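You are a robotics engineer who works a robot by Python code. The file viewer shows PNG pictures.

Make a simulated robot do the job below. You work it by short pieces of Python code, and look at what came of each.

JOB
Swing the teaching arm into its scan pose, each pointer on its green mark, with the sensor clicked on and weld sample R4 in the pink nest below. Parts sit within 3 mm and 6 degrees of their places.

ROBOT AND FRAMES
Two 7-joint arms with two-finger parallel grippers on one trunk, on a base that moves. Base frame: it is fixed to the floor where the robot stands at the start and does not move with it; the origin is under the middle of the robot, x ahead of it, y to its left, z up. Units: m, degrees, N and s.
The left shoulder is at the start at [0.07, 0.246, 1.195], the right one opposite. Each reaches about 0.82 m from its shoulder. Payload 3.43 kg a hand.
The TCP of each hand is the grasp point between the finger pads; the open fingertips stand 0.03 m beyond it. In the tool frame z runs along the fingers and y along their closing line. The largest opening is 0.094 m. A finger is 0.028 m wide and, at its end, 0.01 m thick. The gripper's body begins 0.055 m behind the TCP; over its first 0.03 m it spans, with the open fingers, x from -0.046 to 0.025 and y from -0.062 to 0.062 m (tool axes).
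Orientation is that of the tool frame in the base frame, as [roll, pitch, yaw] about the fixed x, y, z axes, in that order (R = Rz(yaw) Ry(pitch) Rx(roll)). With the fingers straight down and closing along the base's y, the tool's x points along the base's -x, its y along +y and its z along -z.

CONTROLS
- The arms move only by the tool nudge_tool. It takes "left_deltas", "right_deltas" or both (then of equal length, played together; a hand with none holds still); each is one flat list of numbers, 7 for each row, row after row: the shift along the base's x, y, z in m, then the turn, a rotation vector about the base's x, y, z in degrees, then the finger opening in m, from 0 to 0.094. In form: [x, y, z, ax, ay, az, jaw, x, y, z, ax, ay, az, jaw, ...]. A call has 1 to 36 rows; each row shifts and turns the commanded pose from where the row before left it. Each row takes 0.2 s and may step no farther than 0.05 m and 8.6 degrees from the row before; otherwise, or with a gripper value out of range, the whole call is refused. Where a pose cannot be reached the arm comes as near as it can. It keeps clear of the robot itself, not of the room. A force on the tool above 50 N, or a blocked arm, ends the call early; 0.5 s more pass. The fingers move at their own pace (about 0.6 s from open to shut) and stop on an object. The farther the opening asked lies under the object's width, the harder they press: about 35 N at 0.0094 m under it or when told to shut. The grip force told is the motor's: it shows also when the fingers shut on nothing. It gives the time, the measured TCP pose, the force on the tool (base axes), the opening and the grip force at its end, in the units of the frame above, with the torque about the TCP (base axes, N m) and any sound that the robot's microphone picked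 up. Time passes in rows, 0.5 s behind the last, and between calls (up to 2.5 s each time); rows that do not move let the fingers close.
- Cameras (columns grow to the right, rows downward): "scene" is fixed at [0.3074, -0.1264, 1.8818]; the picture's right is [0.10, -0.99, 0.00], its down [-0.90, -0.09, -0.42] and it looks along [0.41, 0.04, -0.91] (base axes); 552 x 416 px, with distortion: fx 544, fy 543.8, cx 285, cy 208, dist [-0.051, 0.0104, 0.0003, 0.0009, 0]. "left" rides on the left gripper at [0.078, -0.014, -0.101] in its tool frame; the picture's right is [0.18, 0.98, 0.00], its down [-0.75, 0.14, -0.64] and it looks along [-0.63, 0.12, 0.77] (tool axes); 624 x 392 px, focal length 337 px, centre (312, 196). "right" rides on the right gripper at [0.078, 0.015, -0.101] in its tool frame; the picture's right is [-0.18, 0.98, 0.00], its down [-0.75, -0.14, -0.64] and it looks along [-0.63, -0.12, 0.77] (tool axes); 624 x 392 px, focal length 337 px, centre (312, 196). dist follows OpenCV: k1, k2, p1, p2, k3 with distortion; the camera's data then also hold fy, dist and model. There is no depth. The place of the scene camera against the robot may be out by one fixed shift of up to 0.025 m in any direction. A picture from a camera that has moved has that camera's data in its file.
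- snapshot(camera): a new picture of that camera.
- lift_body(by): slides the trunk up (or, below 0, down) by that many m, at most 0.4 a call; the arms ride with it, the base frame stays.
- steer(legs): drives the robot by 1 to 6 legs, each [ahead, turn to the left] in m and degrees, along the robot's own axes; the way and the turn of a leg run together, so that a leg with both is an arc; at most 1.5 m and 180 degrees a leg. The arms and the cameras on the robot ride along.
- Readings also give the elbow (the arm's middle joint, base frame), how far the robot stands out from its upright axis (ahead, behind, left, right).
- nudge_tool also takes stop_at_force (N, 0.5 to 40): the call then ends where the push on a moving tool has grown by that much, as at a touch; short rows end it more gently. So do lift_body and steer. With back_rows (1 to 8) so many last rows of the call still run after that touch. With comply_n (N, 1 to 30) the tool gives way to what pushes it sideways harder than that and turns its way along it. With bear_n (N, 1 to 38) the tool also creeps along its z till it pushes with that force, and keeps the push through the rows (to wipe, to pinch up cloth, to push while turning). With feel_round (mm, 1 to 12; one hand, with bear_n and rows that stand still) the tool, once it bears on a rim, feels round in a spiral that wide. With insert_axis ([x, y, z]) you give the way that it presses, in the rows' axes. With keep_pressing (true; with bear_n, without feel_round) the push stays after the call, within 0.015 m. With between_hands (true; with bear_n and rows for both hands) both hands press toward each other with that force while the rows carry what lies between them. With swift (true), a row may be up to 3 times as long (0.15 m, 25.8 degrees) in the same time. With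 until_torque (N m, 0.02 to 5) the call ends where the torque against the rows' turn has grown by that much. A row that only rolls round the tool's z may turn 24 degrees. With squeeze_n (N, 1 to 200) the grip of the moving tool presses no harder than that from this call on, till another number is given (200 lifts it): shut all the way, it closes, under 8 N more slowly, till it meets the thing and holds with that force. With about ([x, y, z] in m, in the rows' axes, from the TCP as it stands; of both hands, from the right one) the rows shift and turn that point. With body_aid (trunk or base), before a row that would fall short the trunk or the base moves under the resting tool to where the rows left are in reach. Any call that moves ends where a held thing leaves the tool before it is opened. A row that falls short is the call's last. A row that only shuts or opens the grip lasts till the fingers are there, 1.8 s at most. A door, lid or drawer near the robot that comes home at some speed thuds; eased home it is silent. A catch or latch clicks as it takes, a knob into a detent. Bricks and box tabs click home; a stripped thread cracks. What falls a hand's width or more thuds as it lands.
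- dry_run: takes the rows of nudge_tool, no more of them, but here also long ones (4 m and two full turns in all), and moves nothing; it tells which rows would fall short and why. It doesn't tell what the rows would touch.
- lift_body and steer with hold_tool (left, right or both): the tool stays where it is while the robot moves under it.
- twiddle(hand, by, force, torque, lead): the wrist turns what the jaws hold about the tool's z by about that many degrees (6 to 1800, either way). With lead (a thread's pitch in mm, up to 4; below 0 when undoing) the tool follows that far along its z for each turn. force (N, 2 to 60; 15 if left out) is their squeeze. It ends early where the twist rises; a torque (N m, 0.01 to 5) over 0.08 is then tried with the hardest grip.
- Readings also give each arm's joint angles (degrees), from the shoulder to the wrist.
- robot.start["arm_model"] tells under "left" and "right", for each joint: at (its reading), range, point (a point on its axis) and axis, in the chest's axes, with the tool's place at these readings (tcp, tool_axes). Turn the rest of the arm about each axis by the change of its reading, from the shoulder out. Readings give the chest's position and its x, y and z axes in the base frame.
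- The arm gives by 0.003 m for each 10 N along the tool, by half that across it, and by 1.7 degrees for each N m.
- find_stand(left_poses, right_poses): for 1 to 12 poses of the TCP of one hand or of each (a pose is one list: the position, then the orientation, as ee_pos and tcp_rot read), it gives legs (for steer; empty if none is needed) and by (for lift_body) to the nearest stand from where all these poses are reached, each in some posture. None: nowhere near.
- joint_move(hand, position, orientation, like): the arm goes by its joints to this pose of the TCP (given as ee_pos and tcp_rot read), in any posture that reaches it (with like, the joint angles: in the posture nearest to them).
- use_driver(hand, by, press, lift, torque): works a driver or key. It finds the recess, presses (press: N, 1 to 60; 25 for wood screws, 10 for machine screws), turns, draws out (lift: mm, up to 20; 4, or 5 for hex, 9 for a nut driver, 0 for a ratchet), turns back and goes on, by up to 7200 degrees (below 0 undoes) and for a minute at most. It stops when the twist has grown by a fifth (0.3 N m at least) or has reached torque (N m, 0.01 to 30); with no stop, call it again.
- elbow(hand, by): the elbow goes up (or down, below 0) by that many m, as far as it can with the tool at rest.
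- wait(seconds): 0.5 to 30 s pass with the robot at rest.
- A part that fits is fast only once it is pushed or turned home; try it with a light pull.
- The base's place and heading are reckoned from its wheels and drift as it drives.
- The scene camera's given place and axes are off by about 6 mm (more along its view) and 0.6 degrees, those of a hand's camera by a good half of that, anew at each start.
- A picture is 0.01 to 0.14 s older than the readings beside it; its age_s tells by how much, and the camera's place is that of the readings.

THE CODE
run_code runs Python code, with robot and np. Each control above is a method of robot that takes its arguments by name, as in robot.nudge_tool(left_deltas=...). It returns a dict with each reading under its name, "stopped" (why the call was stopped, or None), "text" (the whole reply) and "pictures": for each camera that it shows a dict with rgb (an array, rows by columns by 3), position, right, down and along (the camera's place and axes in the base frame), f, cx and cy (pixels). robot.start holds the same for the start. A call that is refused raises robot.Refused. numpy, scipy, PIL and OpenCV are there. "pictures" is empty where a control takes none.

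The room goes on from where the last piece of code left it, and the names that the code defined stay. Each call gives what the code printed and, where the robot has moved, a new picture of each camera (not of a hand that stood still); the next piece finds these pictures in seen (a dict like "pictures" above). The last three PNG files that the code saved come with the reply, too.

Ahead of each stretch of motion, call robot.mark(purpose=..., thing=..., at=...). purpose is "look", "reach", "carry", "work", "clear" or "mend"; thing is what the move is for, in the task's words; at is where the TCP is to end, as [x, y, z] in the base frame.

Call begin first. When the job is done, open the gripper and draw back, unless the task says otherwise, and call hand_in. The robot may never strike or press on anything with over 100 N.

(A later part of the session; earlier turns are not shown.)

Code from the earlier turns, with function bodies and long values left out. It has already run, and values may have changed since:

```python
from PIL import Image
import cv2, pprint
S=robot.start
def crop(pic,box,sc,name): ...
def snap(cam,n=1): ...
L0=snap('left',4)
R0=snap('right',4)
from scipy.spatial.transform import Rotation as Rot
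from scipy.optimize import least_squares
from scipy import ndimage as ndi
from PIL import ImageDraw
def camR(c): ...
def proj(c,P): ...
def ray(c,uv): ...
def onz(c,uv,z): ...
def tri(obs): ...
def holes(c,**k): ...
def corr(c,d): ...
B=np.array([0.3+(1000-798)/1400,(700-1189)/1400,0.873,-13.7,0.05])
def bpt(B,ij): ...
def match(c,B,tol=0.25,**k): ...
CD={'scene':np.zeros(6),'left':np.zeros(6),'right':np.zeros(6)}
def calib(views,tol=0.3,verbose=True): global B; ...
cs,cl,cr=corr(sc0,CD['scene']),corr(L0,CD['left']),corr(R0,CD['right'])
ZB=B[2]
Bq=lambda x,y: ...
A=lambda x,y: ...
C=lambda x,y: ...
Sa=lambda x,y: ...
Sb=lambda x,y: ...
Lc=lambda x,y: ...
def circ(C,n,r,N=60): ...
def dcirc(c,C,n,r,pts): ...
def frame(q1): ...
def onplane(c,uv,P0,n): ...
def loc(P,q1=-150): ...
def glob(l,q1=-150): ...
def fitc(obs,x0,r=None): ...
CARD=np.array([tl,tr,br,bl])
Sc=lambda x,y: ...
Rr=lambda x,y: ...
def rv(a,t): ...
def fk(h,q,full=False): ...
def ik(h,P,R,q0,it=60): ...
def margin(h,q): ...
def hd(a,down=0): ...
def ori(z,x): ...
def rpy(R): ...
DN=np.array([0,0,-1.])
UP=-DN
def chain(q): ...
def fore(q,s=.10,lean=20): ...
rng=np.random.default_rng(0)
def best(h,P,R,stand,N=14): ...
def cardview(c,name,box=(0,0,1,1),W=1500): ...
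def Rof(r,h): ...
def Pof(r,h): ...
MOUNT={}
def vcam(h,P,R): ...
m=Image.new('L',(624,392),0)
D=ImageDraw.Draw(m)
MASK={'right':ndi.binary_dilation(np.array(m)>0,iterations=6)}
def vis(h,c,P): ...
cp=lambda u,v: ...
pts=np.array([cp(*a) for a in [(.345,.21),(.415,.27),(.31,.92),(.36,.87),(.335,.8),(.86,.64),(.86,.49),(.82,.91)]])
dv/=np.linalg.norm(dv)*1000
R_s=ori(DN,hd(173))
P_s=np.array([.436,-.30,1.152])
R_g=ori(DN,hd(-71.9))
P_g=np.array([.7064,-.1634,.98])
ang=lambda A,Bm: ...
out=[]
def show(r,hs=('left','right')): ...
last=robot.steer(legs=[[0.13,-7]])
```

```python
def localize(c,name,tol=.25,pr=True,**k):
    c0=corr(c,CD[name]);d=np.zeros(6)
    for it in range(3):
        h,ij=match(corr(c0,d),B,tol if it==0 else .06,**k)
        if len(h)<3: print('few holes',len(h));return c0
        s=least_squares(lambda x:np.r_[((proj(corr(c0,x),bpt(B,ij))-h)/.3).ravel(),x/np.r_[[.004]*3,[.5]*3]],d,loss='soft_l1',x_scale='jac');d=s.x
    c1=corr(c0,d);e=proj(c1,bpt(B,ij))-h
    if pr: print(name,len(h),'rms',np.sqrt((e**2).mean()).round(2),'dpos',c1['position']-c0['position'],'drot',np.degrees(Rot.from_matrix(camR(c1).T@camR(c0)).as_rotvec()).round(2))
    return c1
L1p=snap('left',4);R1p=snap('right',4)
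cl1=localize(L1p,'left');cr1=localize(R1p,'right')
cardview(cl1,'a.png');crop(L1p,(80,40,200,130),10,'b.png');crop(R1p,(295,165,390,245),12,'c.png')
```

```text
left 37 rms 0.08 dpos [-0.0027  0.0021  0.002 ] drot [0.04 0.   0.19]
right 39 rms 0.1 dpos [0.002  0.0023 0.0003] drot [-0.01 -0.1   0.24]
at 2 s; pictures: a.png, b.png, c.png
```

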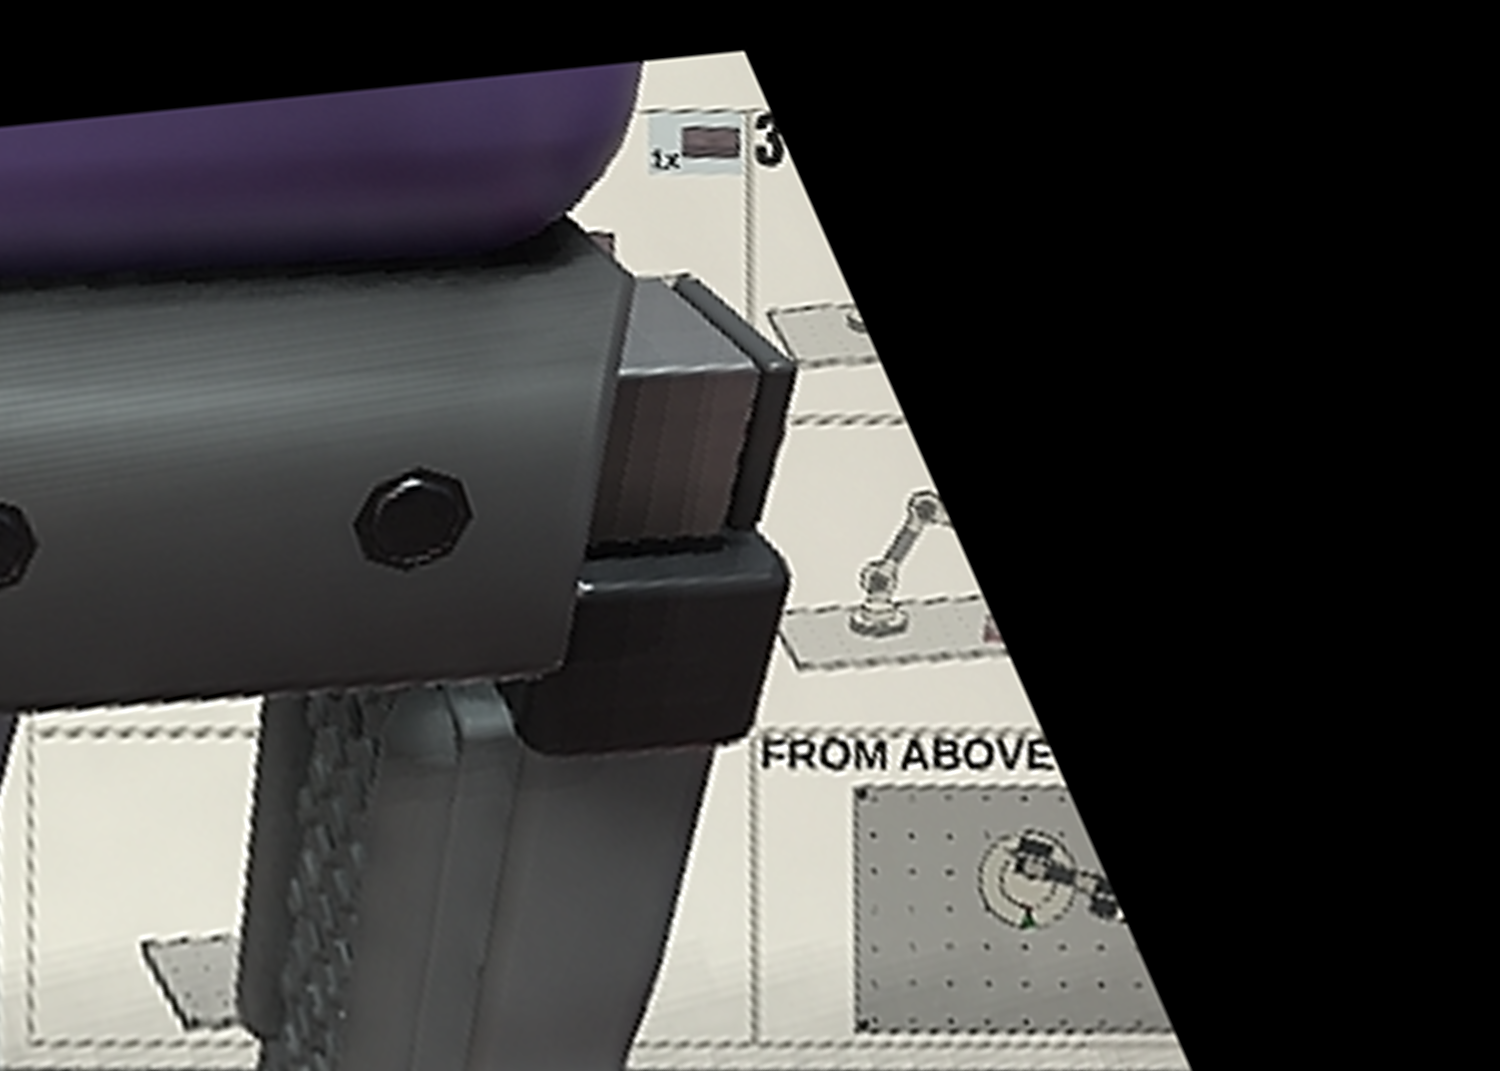

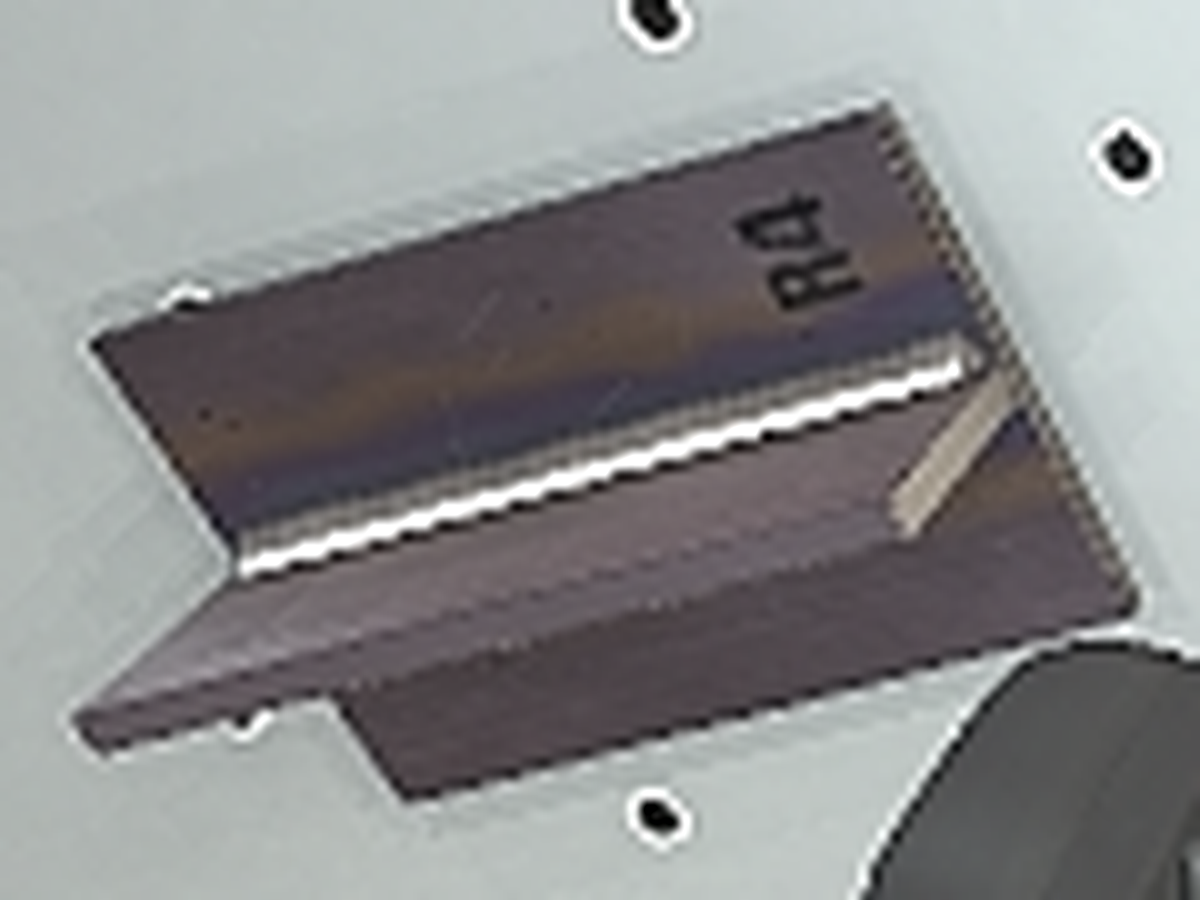

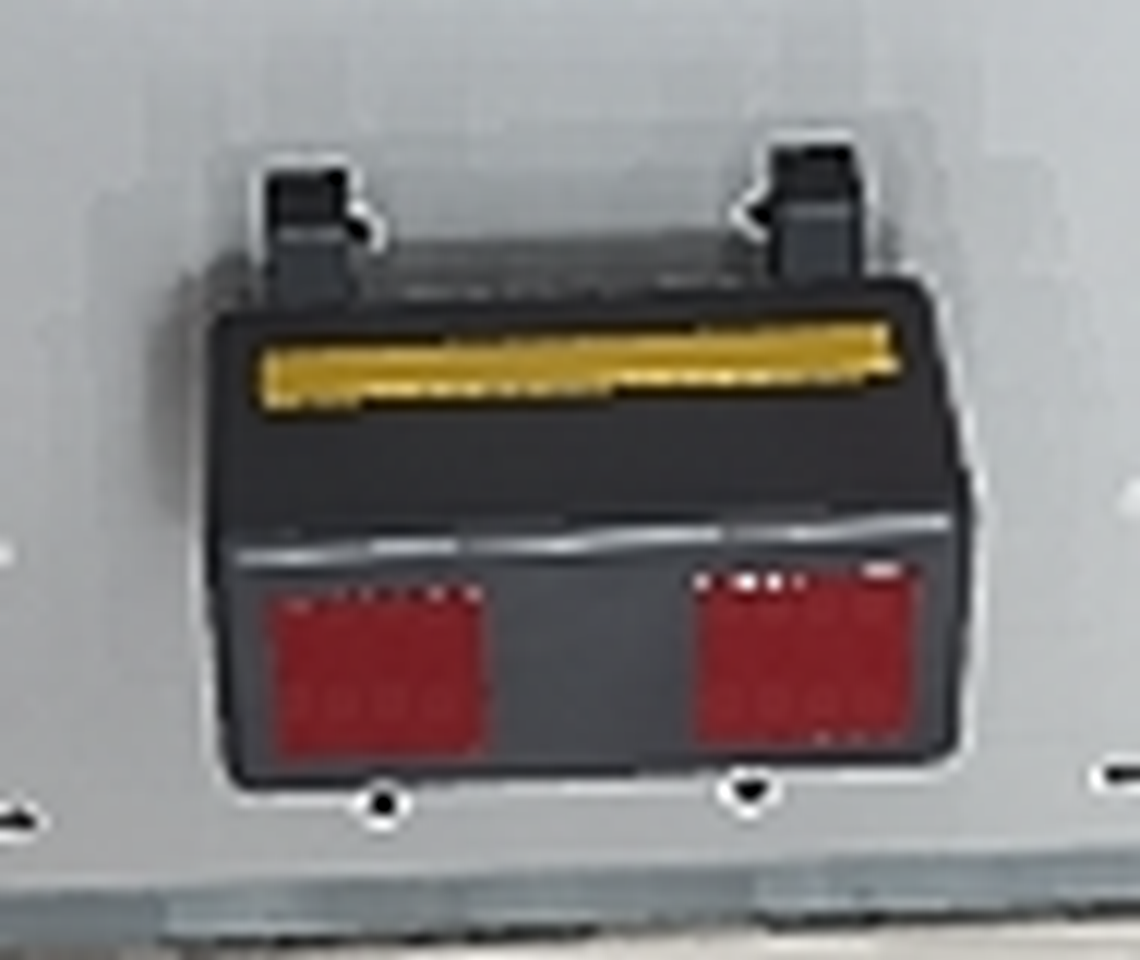

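```python
from scipy.interpolate import PchipInterpolator
from scipy.spatial.transform import Slerp
CMD={h:[Pof(last,h),Rof(last,h),0.094] for h in ('left','right')}
def sync(h): CMD[h][0]=Pof(last,h);CMD[h][1]=Rof(last,h)
def path(h,wps,v=.04,w=7.5,ease=True,start=None):
    """poses (P,R,jaw) through the waypoints, corners rounded, eased at both ends"""
    K=[tuple(CMD[h]) if start is None else start]+[(np.array(a[0],float),a[1],a[2]) for a in wps]
    T=np.r_[0,np.cumsum([max(np.linalg.norm(b[0]-a[0])/v,ang(a[1],b[1])/w,1e-3) for a,b in zip(K,K[1:])])]
    fp=PchipInterpolator(T,np.array([k[0] for k in K])) if len(K)>2 else (lambda t:K[0][0]+(K[1][0]-K[0][0])*t/T[-1])
    fr=Slerp(T,Rot.from_matrix([k[1] for k in K]));N=int(np.ceil(T[-1]+(1.0 if ease else 0)))
    while True:
        sp=np.ones(N)
        if ease and N>=3: sp[0]=sp[-1]=.5
        ts=np.minimum(np.cumsum(sp)/sp.sum()*T[-1],T[-1]);out=[(np.array(fp(t)),fr(t).as_matrix(),float(np.interp(t,T,[k[2] for k in K]))) for t in ts]
        al=[K[0]]+out
        if all(np.linalg.norm(b[0]-a[0])<.049 and ang(a[1],b[1])<8.5 for a,b in zip(al,al[1:])): return out
        N+=1
def rows(h,ps,start=None):
    a=tuple(CMD[h]) if start is None else start;o=[]
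    for b in ps:
        o+=list(b[0]-a[0])+list(np.degrees(Rot.from_matrix(b[1]@a[1].T).as_rotvec()))+[b[2]];a=b
    return [float(x) for x in o]
def pad(h,ps,N): return ps+[ps[-1] if ps else tuple(CMD[h])]*(N-len(ps))
def args(left=None,right=None):
    N=max(len(left or []),len(right or []));return {h+'_deltas':rows(h,pad(h,p,N)) for h,p in (('left',left),('right',right)) if p is not None}
def dry(left=None,right=None): print('dry',len(left or []),len(right or []),robot.dry_run(**args(left,right))['text'][:900])
def go(left=None,right=None,**k):
    global last
    last=robot.nudge_tool(**args(left,right),**k)
    for h,p in (('left',left),('right',right)):
        if p:
            CMD[h]=list(p[-1])
            if last['stopped']: sync(h)
            print(h,'err',(Pof(last,h)-p[-1][0]).round(4),np.degrees(Rot.from_matrix(Rof(last,h)@p[-1][1].T).as_rotvec()).round(2))
    show(last,[h for h,p in (('left',left),('right',right)) if p]);return last
Plook=np.array([.70,-.21,1.09]);Rlook=ori([.46,.21,-.86],[-.85,-.17,-.5])
p=path('right',[(Plook,Rlook,.094)]);dry(right=p)
p2=path('right',[([.7064,-.1634,.975],ori(DN,hd(-71.9)),.04),([.7064,-.1634,.917],ori(DN,hd(-71.9)),.04)],start=p[-1]);dry(right=p+p2)
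```

```text
dry 0 9 every row is in reach
dry 0 25 every row is in reach
at 2 s; pictures: scene
```

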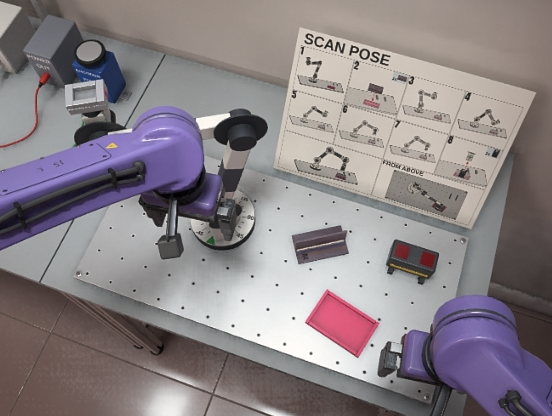

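```python
robot.mark(purpose='reach',thing='weld sample R4',at=Plook.tolist())
go(right=p)
R2p=snap('right',6);cr2=localize(R2p,'right');cardview(cr2,'a.png',W=1800)
```

```text
right err [-0.0008  0.0004  0.0028] [ 0.05 -0.    0.09]
t 4.1 stopped None base [0.1339, -0.0096, -7.2] chest [0.1305, -0.0085, 1.1974]
right [0.6992, -0.2096, 1.0928] [173.3, 29.8, -168.6] F [-0.7, 0.1, 1.3] T [-0.02, 0.01, -0.03] w 0.0939 0.1 q [122.8, 40.7, 59.2, 100.0, -63.4, -58.6, 51.0]
["right joints allow a turn about the tool's z of: [210.0, -230.0]"]
right 8 rms 0.08 dpos [ 0.0005  0.0016 -0.0011] drot [-0.07  0.04  0.29]
at 4 s; pictures: scene, right, a.png
```

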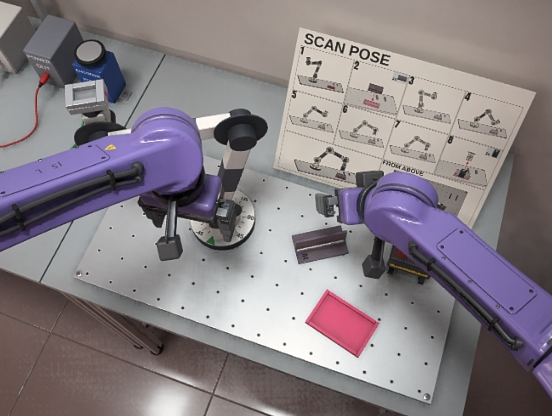

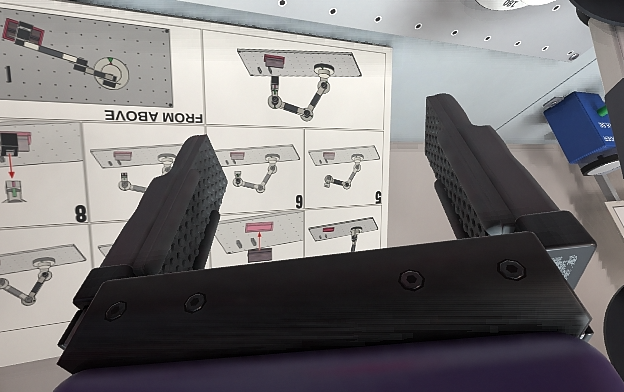

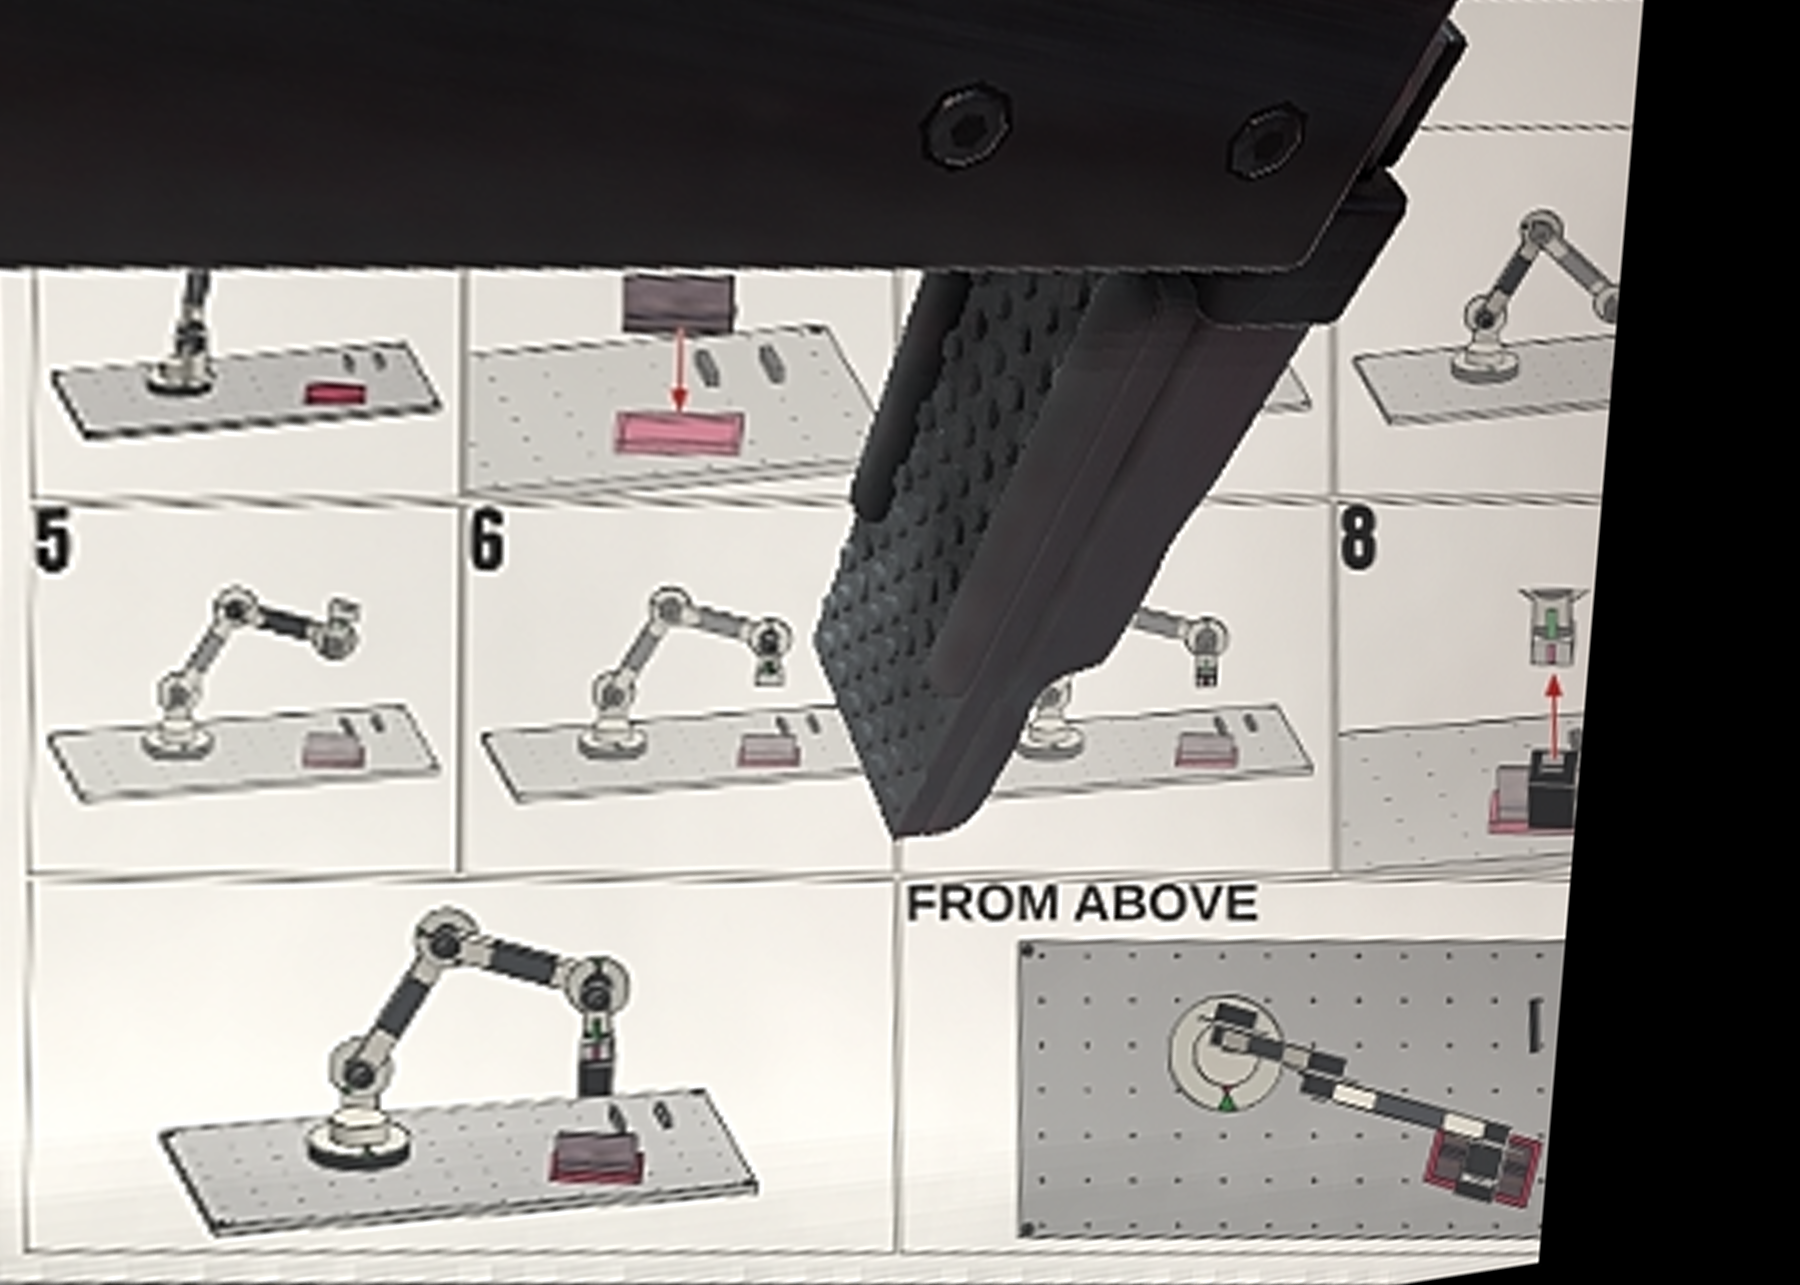

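```python
crop(R2p,(230,40,370,130),11,'a.png')
Image.open('a.png').rotate(180).save('a.png')
crop(R2p,(0,10,70,215),7,'b.png');Image.open('b.png').rotate(180).save('b.png')
crop(R2p,(225,205,305,270),14,'c.png');Image.open('c.png').rotate(180).save('c.png')
```

```text
at 4 s; pictures: a.png, b.png, c.png
```

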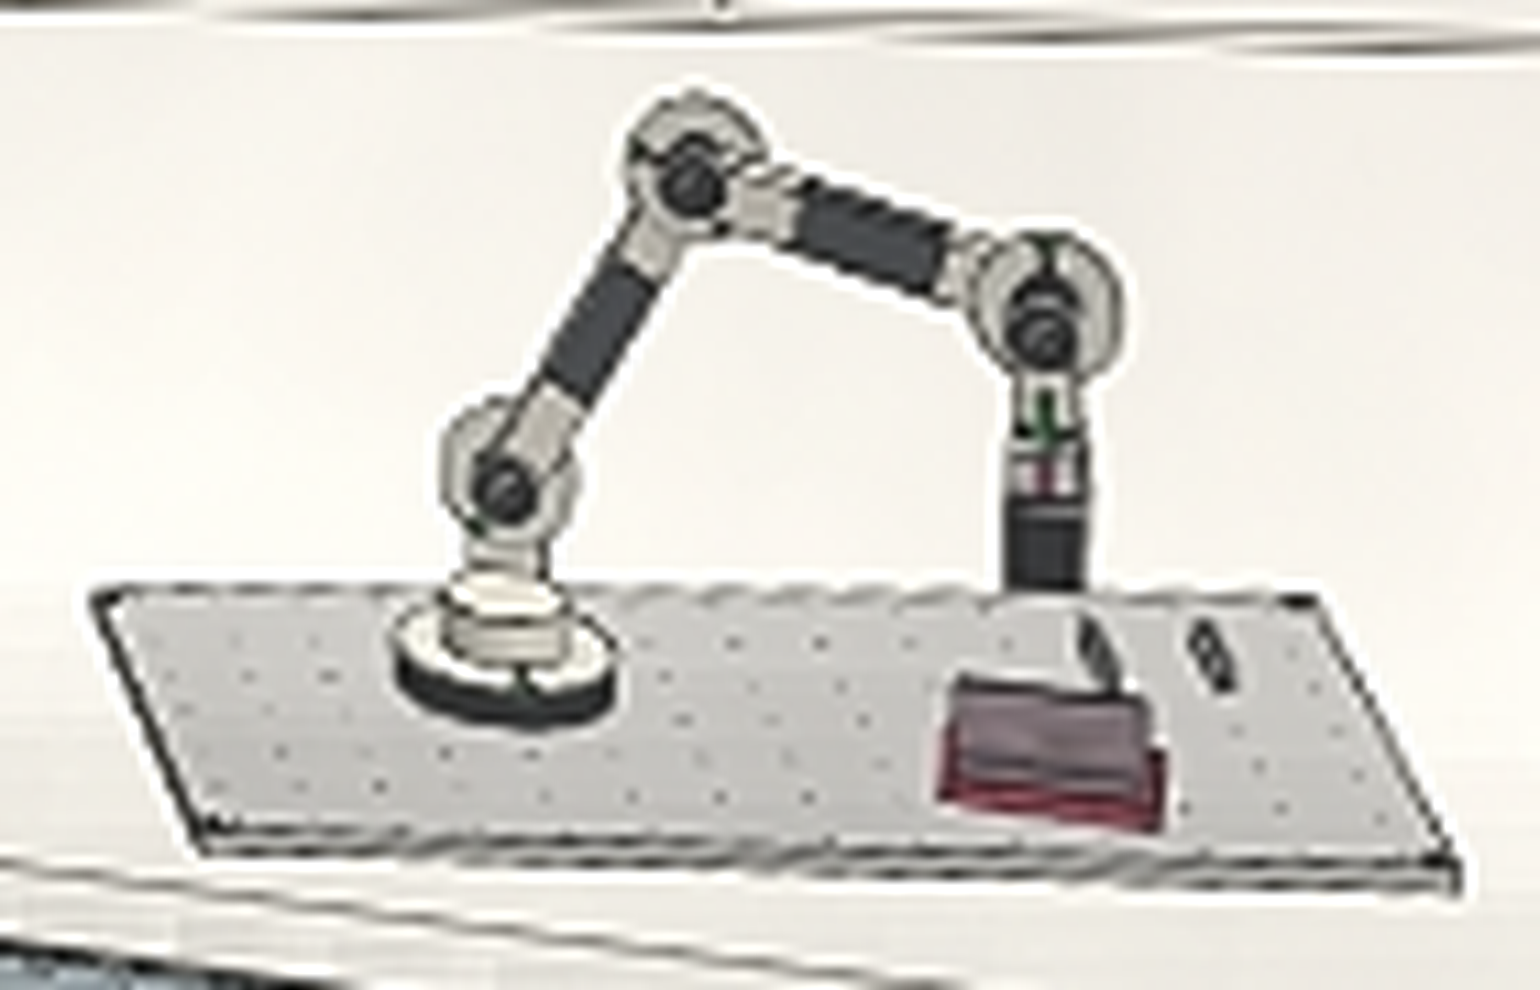

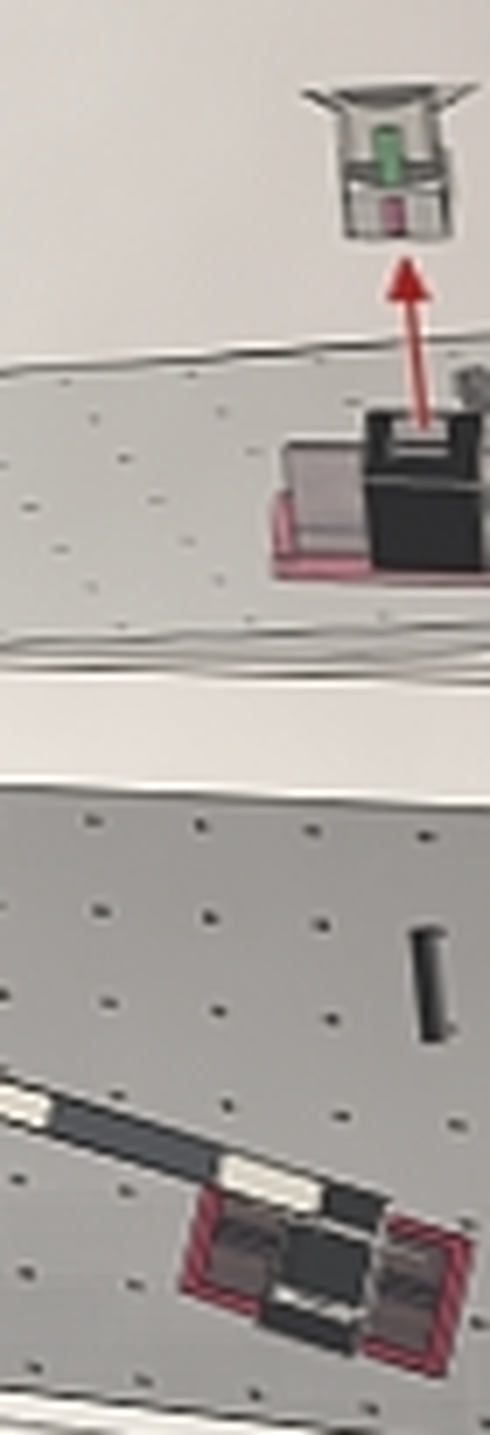

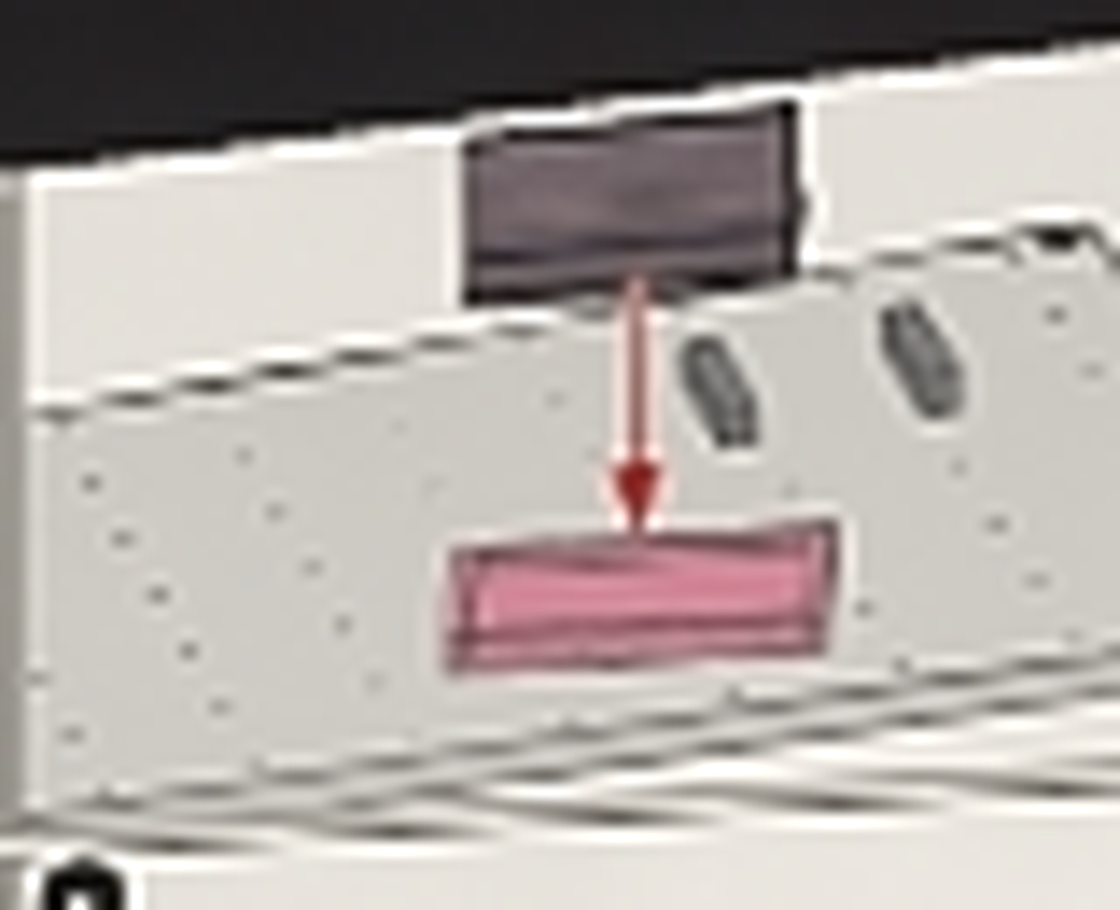

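```python
Bq=lambda x,y:(80+x/10,40+y/10);A=lambda x,y:(285+x/16,215+y/16)
c4=onz(cl1,[Bq(890,100),Bq(88,345),Bq(408,805),Bq(1142,605)],ZB+.003);print(c4,c4.mean(0))
print([np.linalg.norm(c4[i]-c4[(i+1)%4]).round(4) for i in range(4)],np.degrees(np.arctan2(*(c4[1]+c4[2]-c4[0]-c4[3])[[1,0]])))
print(tri([(cl1,Bq(72,720)),(cs,A(995,275))]),tri([(cl1,Bq(888,505)),(cs,A(155,455))]))
print(onz(cl1,[Bq(72,720),Bq(105,757),Bq(888,505),Bq(912,540)],.916))
```

```text
[[ 0.6608 -0.124   0.8749]
 [ 0.6936 -0.2208  0.8749]
 [ 0.7501 -0.2017  0.8749]
 [ 0.7178 -0.1059  0.8749]] [ 0.7056 -0.1631  0.8749]
[np.float64(0.1022), np.float64(0.0596), np.float64(0.1011), np.float64(0.0598)] -71.32001516173129
(array([ 0.7192, -0.211 ,  0.9164]), [array([0. , 0.1]), array([0. , 0.1])]) (array([ 0.6861, -0.1147,  0.9212]), [array([-0.1, -0.6]), array([-0. , -0.3])])
[[ 0.7193 -0.2112  0.916 ]
 [ 0.7236 -0.2092  0.916 ]
 [ 0.689  -0.1168  0.916 ]
 [ 0.6927 -0.1151  0.916 ]]
at 4 s; pictures: none, as the robot has not moved
```

```python
Rg=ori(DN,hd(-71.7));Ph=np.array([.7055,-.1655,.975])
robot.mark(purpose='reach',thing='weld sample R4',at=[.7055,-.1655,.917])
go(right=path('right',[(Ph,Rg,.04)]))
R3p=snap('right',4);cr3=localize(R3p,'right',amax=120);crop(R3p,(150,0,470,280),4,'a.png')
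```

```text
right err [ 0.0003 -0.0009  0.0003] [0.06 0.13 0.  ]
t 8.1 stopped None base [0.1339, -0.0096, -7.2] chest [0.1309, -0.0083, 1.1934]
right [0.7058, -0.1664, 0.9753] [179.9, 0.1, -71.7] F [0.2, 0.5, 0.4] T [0.0, 0.0, -0.03] w 0.0401 0.1 q [99.9, 18.4, 69.7, 70.3, -47.5, -92.3, -39.5]
["right joints allow a turn about the tool's z of: [250.0, -140.0]"]
right 14 rms 0.09 dpos [0.0047 0.0002 0.0001] drot [0.06 0.08 0.22]
at 8 s; pictures: scene, right, a.png
```

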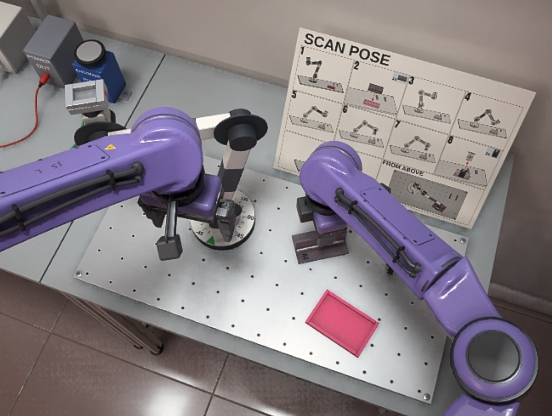

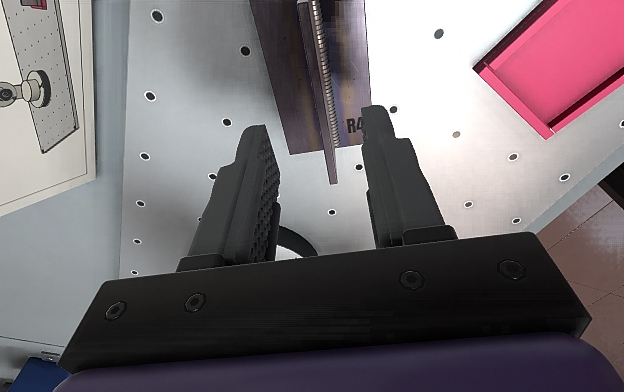

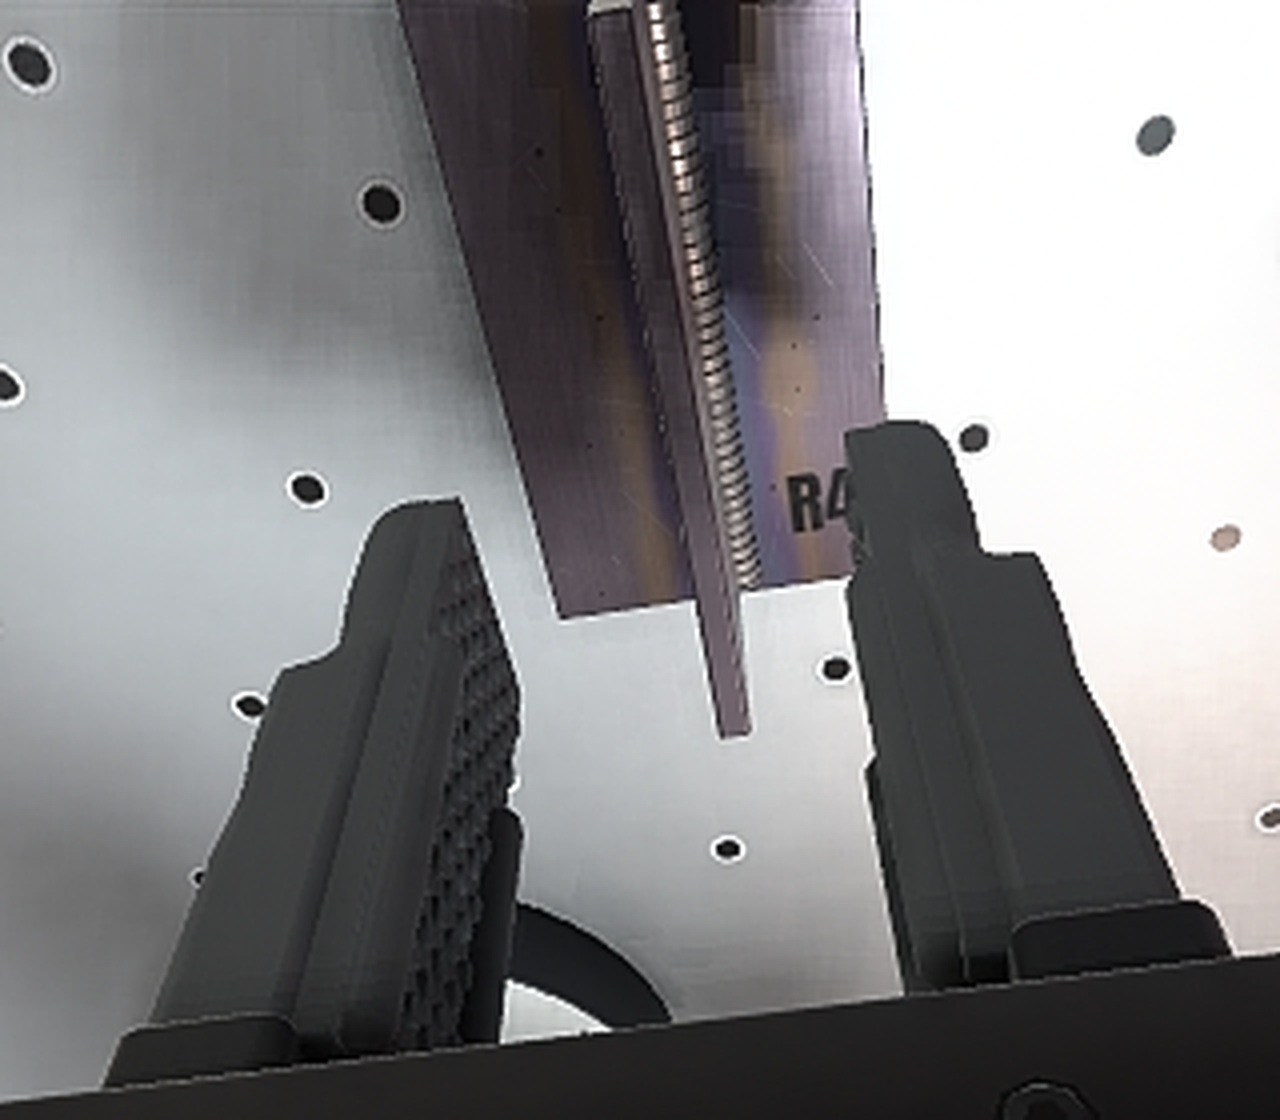

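```python
def tile(items,name,sc):
    ims=[Image.fromarray(p['rgb']).crop(b) for p,b in items];W=sum(i.width for i in ims);Hh=max(i.height for i in ims)
    o=Image.new('RGB',(W*sc,Hh*sc));x=0
    for i in ims: o.paste(i.resize((i.width*sc,i.height*sc),Image.BICUBIC),(x,0));x+=i.width*sc
    o=Image.fromarray((255*(np.array(o)/255.)**.6).astype(np.uint8));o.save(name)
tile([(R1p,(185,125,235,205)),(R1p,(410,85,460,165)),(R3p,(240,115,290,195)),(R3p,(345,95,395,175))],'a.png',8)
tile([(L1p,(170,95,220,175)),(L1p,(395,135,445,215))],'b.png',8)
```

```text
at 8 s; pictures: a.png, b.png
```

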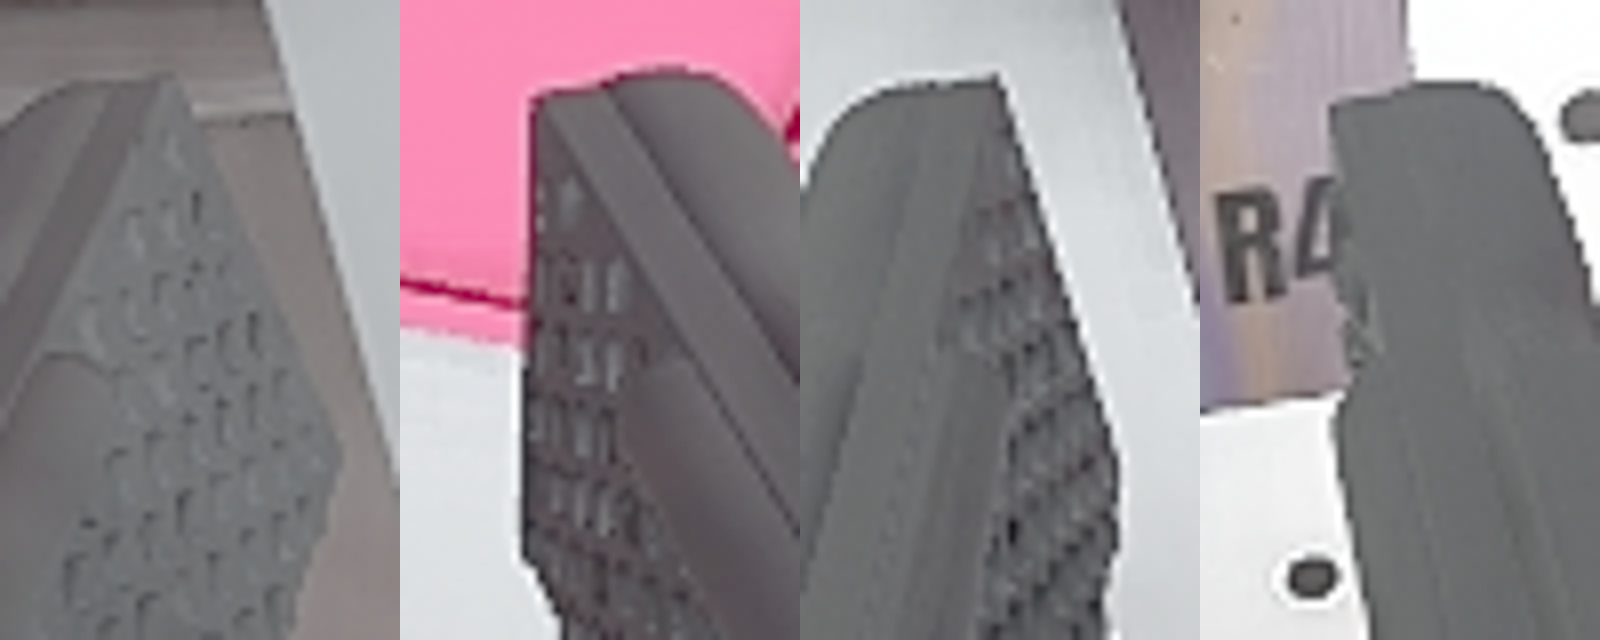

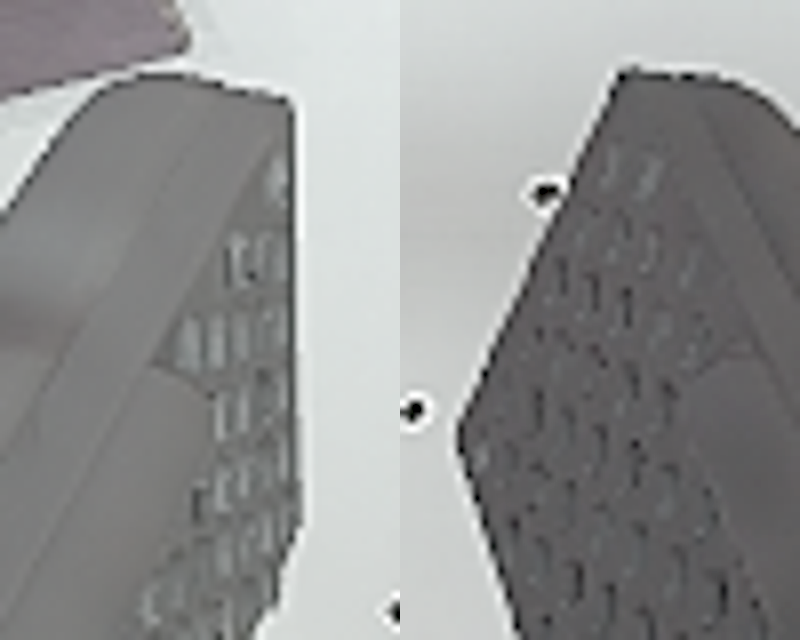

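```python
# tip corners: (hand, picture, tool pose, sign x, sign y, width, pixel)
def toolcam(c,P,R):
    o=dict(c);o['position']=R.T@(c['position']-P);o['right'],o['down'],o['along']=camR(c)@R;return o
TC={'left':toolcam(L0,Pof(S,'left'),Rof(S,'left')),'right':toolcam(R0,Pof(S,'right'),Rof(S,'right'))}
print({h:(c['position'],camR(c)) for h,c in TC.items()})
tips=[('right',1,-1,.094,(185+170/8,125+74/8)),('right',-1,-1,.094,(185+345/8,125+455/8)),('right',1,1,.094,(410+128/8,85+98/8)),('right',-1,1,.094,(410+120/8,85+555/8)),
('right',1,-1,.04,(240+200/8,115+73/8)),('right',-1,-1,.04,(240+322/8,115+465/8)),('right',1,1,.04,(345+128/8,95+105/8)),
('left',1,-1,.094,(170+296/8,95+100/8)),('left',-1,-1,.094,(170+305/8,95+520/8)),('left',1,1,.094,(395+220/8,135+66/8)),('left',-1,1,.094,(395+55/8,135+440/8))]
VIEWS=[('left',L0,0),('right',R0,0),('left',L1p,1),('right',R1p,1),('right',R2p,1),('right',R3p,1)]
OD={0:np.zeros(3),1:np.array([0.001,0.002,.22])}
PIV=np.array([.6,-.15,0])
def odo(c,o):
    Rz=rv(UP,o[2]);k=dict(c);k['position']=Rz@(c['position']-PIV)+PIV+np.r_[o[:2],0];k['right'],k['down'],k['along']=camR(c)@Rz.T;return k
B0=B.copy();HM={}
def getm(h,c):
    if id(c) not in HM:
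        c1=localize(c,h,pr=False,amax=120);HM[id(c)]=c1
    return HM[id(c)]
def calib2():
    global ZOFF
    loc_=[getm(h,c) for h,c,k in VIEWS];K=max(k for _,_,k in VIEWS)
    def res(x):
        d={'left':x[:6],'right':x[6:12]};r=[x[:12]/np.tile(np.r_[[.0025]*3,[.35]*3],2)]
        for h,sx,sy,w,px in tips: r.append((proj(corr(TC[h],d[h]),[sx*x[12],sy*(w/2+x[14]),x[13]])[0]-px)/.5)
        r.append([(x[12]-.014)/.002,(x[13]-.03)/.001,x[14]/.001,x[15]/.005])
        for (h,c,k),c1 in zip(VIEWS,loc_):
            c0=odo(corr(c,d[h]),x[16+3*k:19+3*k])
            r.append((c0['position']+[0,0,x[15]]-c1['position'])/.001);r.append(np.degrees(Rot.from_matrix(camR(c1).T@camR(c0)).as_rotvec())/.12)
        r.append(x[16:]/np.tile([.01,.01,1],K+1))
        return np.concatenate(r)
    s=least_squares(res,np.r_[CD['left'],CD['right'],.014,.03,0,0,np.zeros(3*K+3)],x_scale='jac');x=s.x
    print('mounts',x[:6],x[6:12],'tip',x[12:15],'z',x[15],'odo',x[16:].reshape(-1,3).tolist());print('tip res px',(s.fun[12:12+2*len(tips)]*.5).round(1))
    print(s.fun[16+2*len(tips):16+2*len(tips)+6*len(VIEWS)].reshape(-1,6).round(1))
    return x
x=calib2()
```

```text
{'left': (array([ 0.0807, -0.0156, -0.1028]), array([[ 0.1844,  0.9829, -0.0015],
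       [-0.7534,  0.1403, -0.6424],
       [-0.6312,  0.1196,  0.7664]])), 'right': (array([ 0.0787,  0.0152, -0.1019]), array([[-0.1836,  0.983 ,  0.0014],
       [-0.753 , -0.1397, -0.6431],
       [-0.632 , -0.1191,  0.7658]]))}
mounts [-0.     -0.002  -0.0018  0.0196  0.1026 -0.007 ] [-0.0019 -0.0005 -0.0012  0.3583  0.3365  0.2315] tip [0.0138 0.03   0.001 ] z 0.0002696869950958638 odo [[0.0018478368672834573, 0.0014907890771390818, 0.058694810037457024], [0.0020790267782539343, 0.0030170735417674867, 0.27976630610989284]]
tip res px [ 0.4 -0.1 -0.4  0.1  0.5  0.  -0.4 -1.5 -0.2  0.3 -0.1  1.1 -0.   0.2  0.3 -0.3 -0.   0.8  0.   0.1 -0.6 -0.3]
[[ 0.3 -0.4  0.7  0.1  0.2  0.2]
 [-0.3  0.4  0.3  0.   0.1 -0.5]
 [ 2.4 -0.9 -1.4  0.6  0.3 -0. ]
 [-1.7 -0.8  0.   0.  -0.6 -0.3]
 [ 0.1  0.3  0.1 -0.5  0.5  0.2]
 [-0.8  1.3  0.2  0.3  0.8 -0.5]]
at 8 s; pictures: none, as the robot has not moved
```

```python
CD['left']=x[:6].copy();CD['right']=x[6:12].copy();ODO=x[19:22].copy()
MT={h:corr(TC[h],CD[h]) for h in TC}
for h in MT: MOUNT[h]=(MT[h]['position'],camR(MT[h]))
def tcp_from(h,c1):
    R=camR(c1).T@camR(MT[h]);return c1['position']-R@MT[h]['position'],R
def w2r(P,R):
    Rz=rv(UP,ODO[2]);return Rz.T@(np.array(P,float)-PIV-np.r_[ODO[:2],0])+PIV,Rz.T@R
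def r2w(P,R):
    Rz=rv(UP,ODO[2]);return Rz@(np.array(P,float)-PIV)+PIV+np.r_[ODO[:2],0],Rz@R
Pt,Rt=tcp_from('right',cr3);print('true',Pt,rpy(Rt),'from cmd',r2w(*CMD['right'][:2])[0])
Cq=lambda x,y:(150+x/4,y/4)
web=onz(cr3,[Cq(590,14),Cq(632,8),Cq(722,739),Cq(750,736)],.916);print(web,web.mean(0),np.degrees(np.arctan2(*(web[0]+web[1]-web[2]-web[3])[[1,0]])))
print(onz(cr3,[Cq(560,619),Cq(398,0),Cq(858,0),Cq(886,410)],ZB+.003))
```

```text
true [ 0.7075 -0.1607  0.9756] [179.8697   0.0698 -71.4867] from cmd [ 0.7077 -0.162   0.975 ]
[[ 0.7232 -0.2099  0.916 ]
 [ 0.7188 -0.2111  0.916 ]
 [ 0.6923 -0.1149  0.916 ]
 [ 0.6882 -0.1161  0.916 ]] [ 0.7056 -0.163   0.916 ] -72.05153018400324
[[ 0.7187 -0.1059  0.8749]
 [ 0.7493 -0.2001  0.8749]
 [ 0.689  -0.2085  0.8749]
 [ 0.6708 -0.1529  0.8749]]
at 8 s; pictures: none, as the robot has not moved
```

```python
Pg=CMD['right'][0]+np.array([-.002,-.0017,-.058]);Rg2=rv(UP,-.5)@CMD['right'][1]
p=path('right',[(Pg,Rg2,.03)],v=.025)
go(right=p+[(Pg,Rg2,.03),(Pg,Rg2,0.0)])
R4p=snap('right',3);cr4=localize(R4p,'right',amax=250);Pt,Rt=tcp_from('right',cr4);print(Pt,rpy(Rt))
```

```text
right err [0.0022 0.0009 0.0015] [-0.03  0.41  0.1 ]
t 10.0 stopped None base [0.1339, -0.0096, -7.2] chest [0.1325, -0.0087, 1.1945]
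right [0.7057, -0.1663, 0.9185] [179.6, 0.1, -72.1] F [2.3, 0.5, 0.7] T [-0.07, 0.04, 0.03] w 0.0091 34.3 q [94.0, 17.0, 68.2, 67.8, -52.9, -86.4, -41.7]
["right joints allow a turn about the tool's z of: [260.0, -140.0]"]
right 3 rms 0.05 dpos [0.0039 0.0024 0.0006] drot [0.23 0.03 0.18]
[ 0.7073 -0.1616  0.9177] [179.6942   0.315  -71.9867]
at 10 s; pictures: scene, right
```

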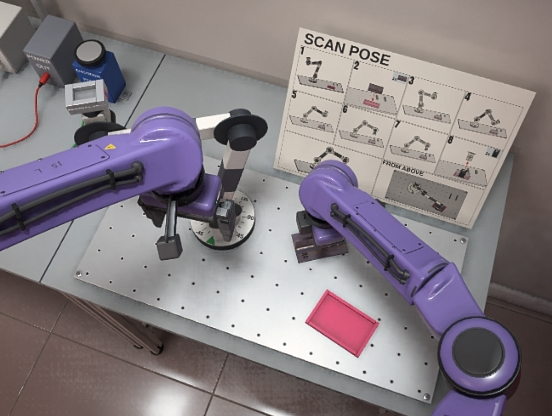

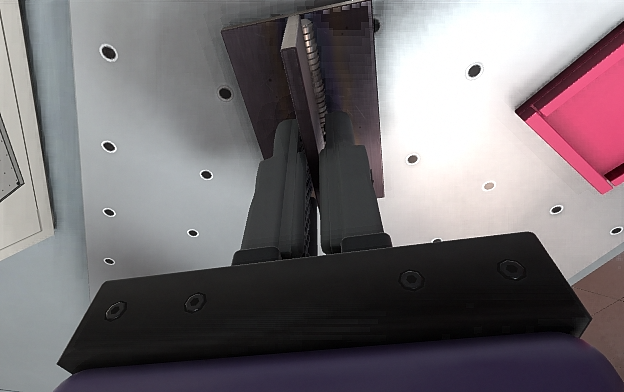

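```python
r=robot.snapshot(camera='right');print(r['text'])
R4p=snap('right',3);cr4=localize(R4p,'right',amax=250)
im=crop(R4p,(200,0,420,270),4.5,'a.png');Image.fromarray((255*(np.array(im)/255.)**.6).astype(np.uint8)).save('a.png')
```

```text
taken
right 3 rms 0.05 dpos [0.0039 0.0024 0.0006] drot [0.23 0.03 0.18]
at 10 s; pictures: a.png
```

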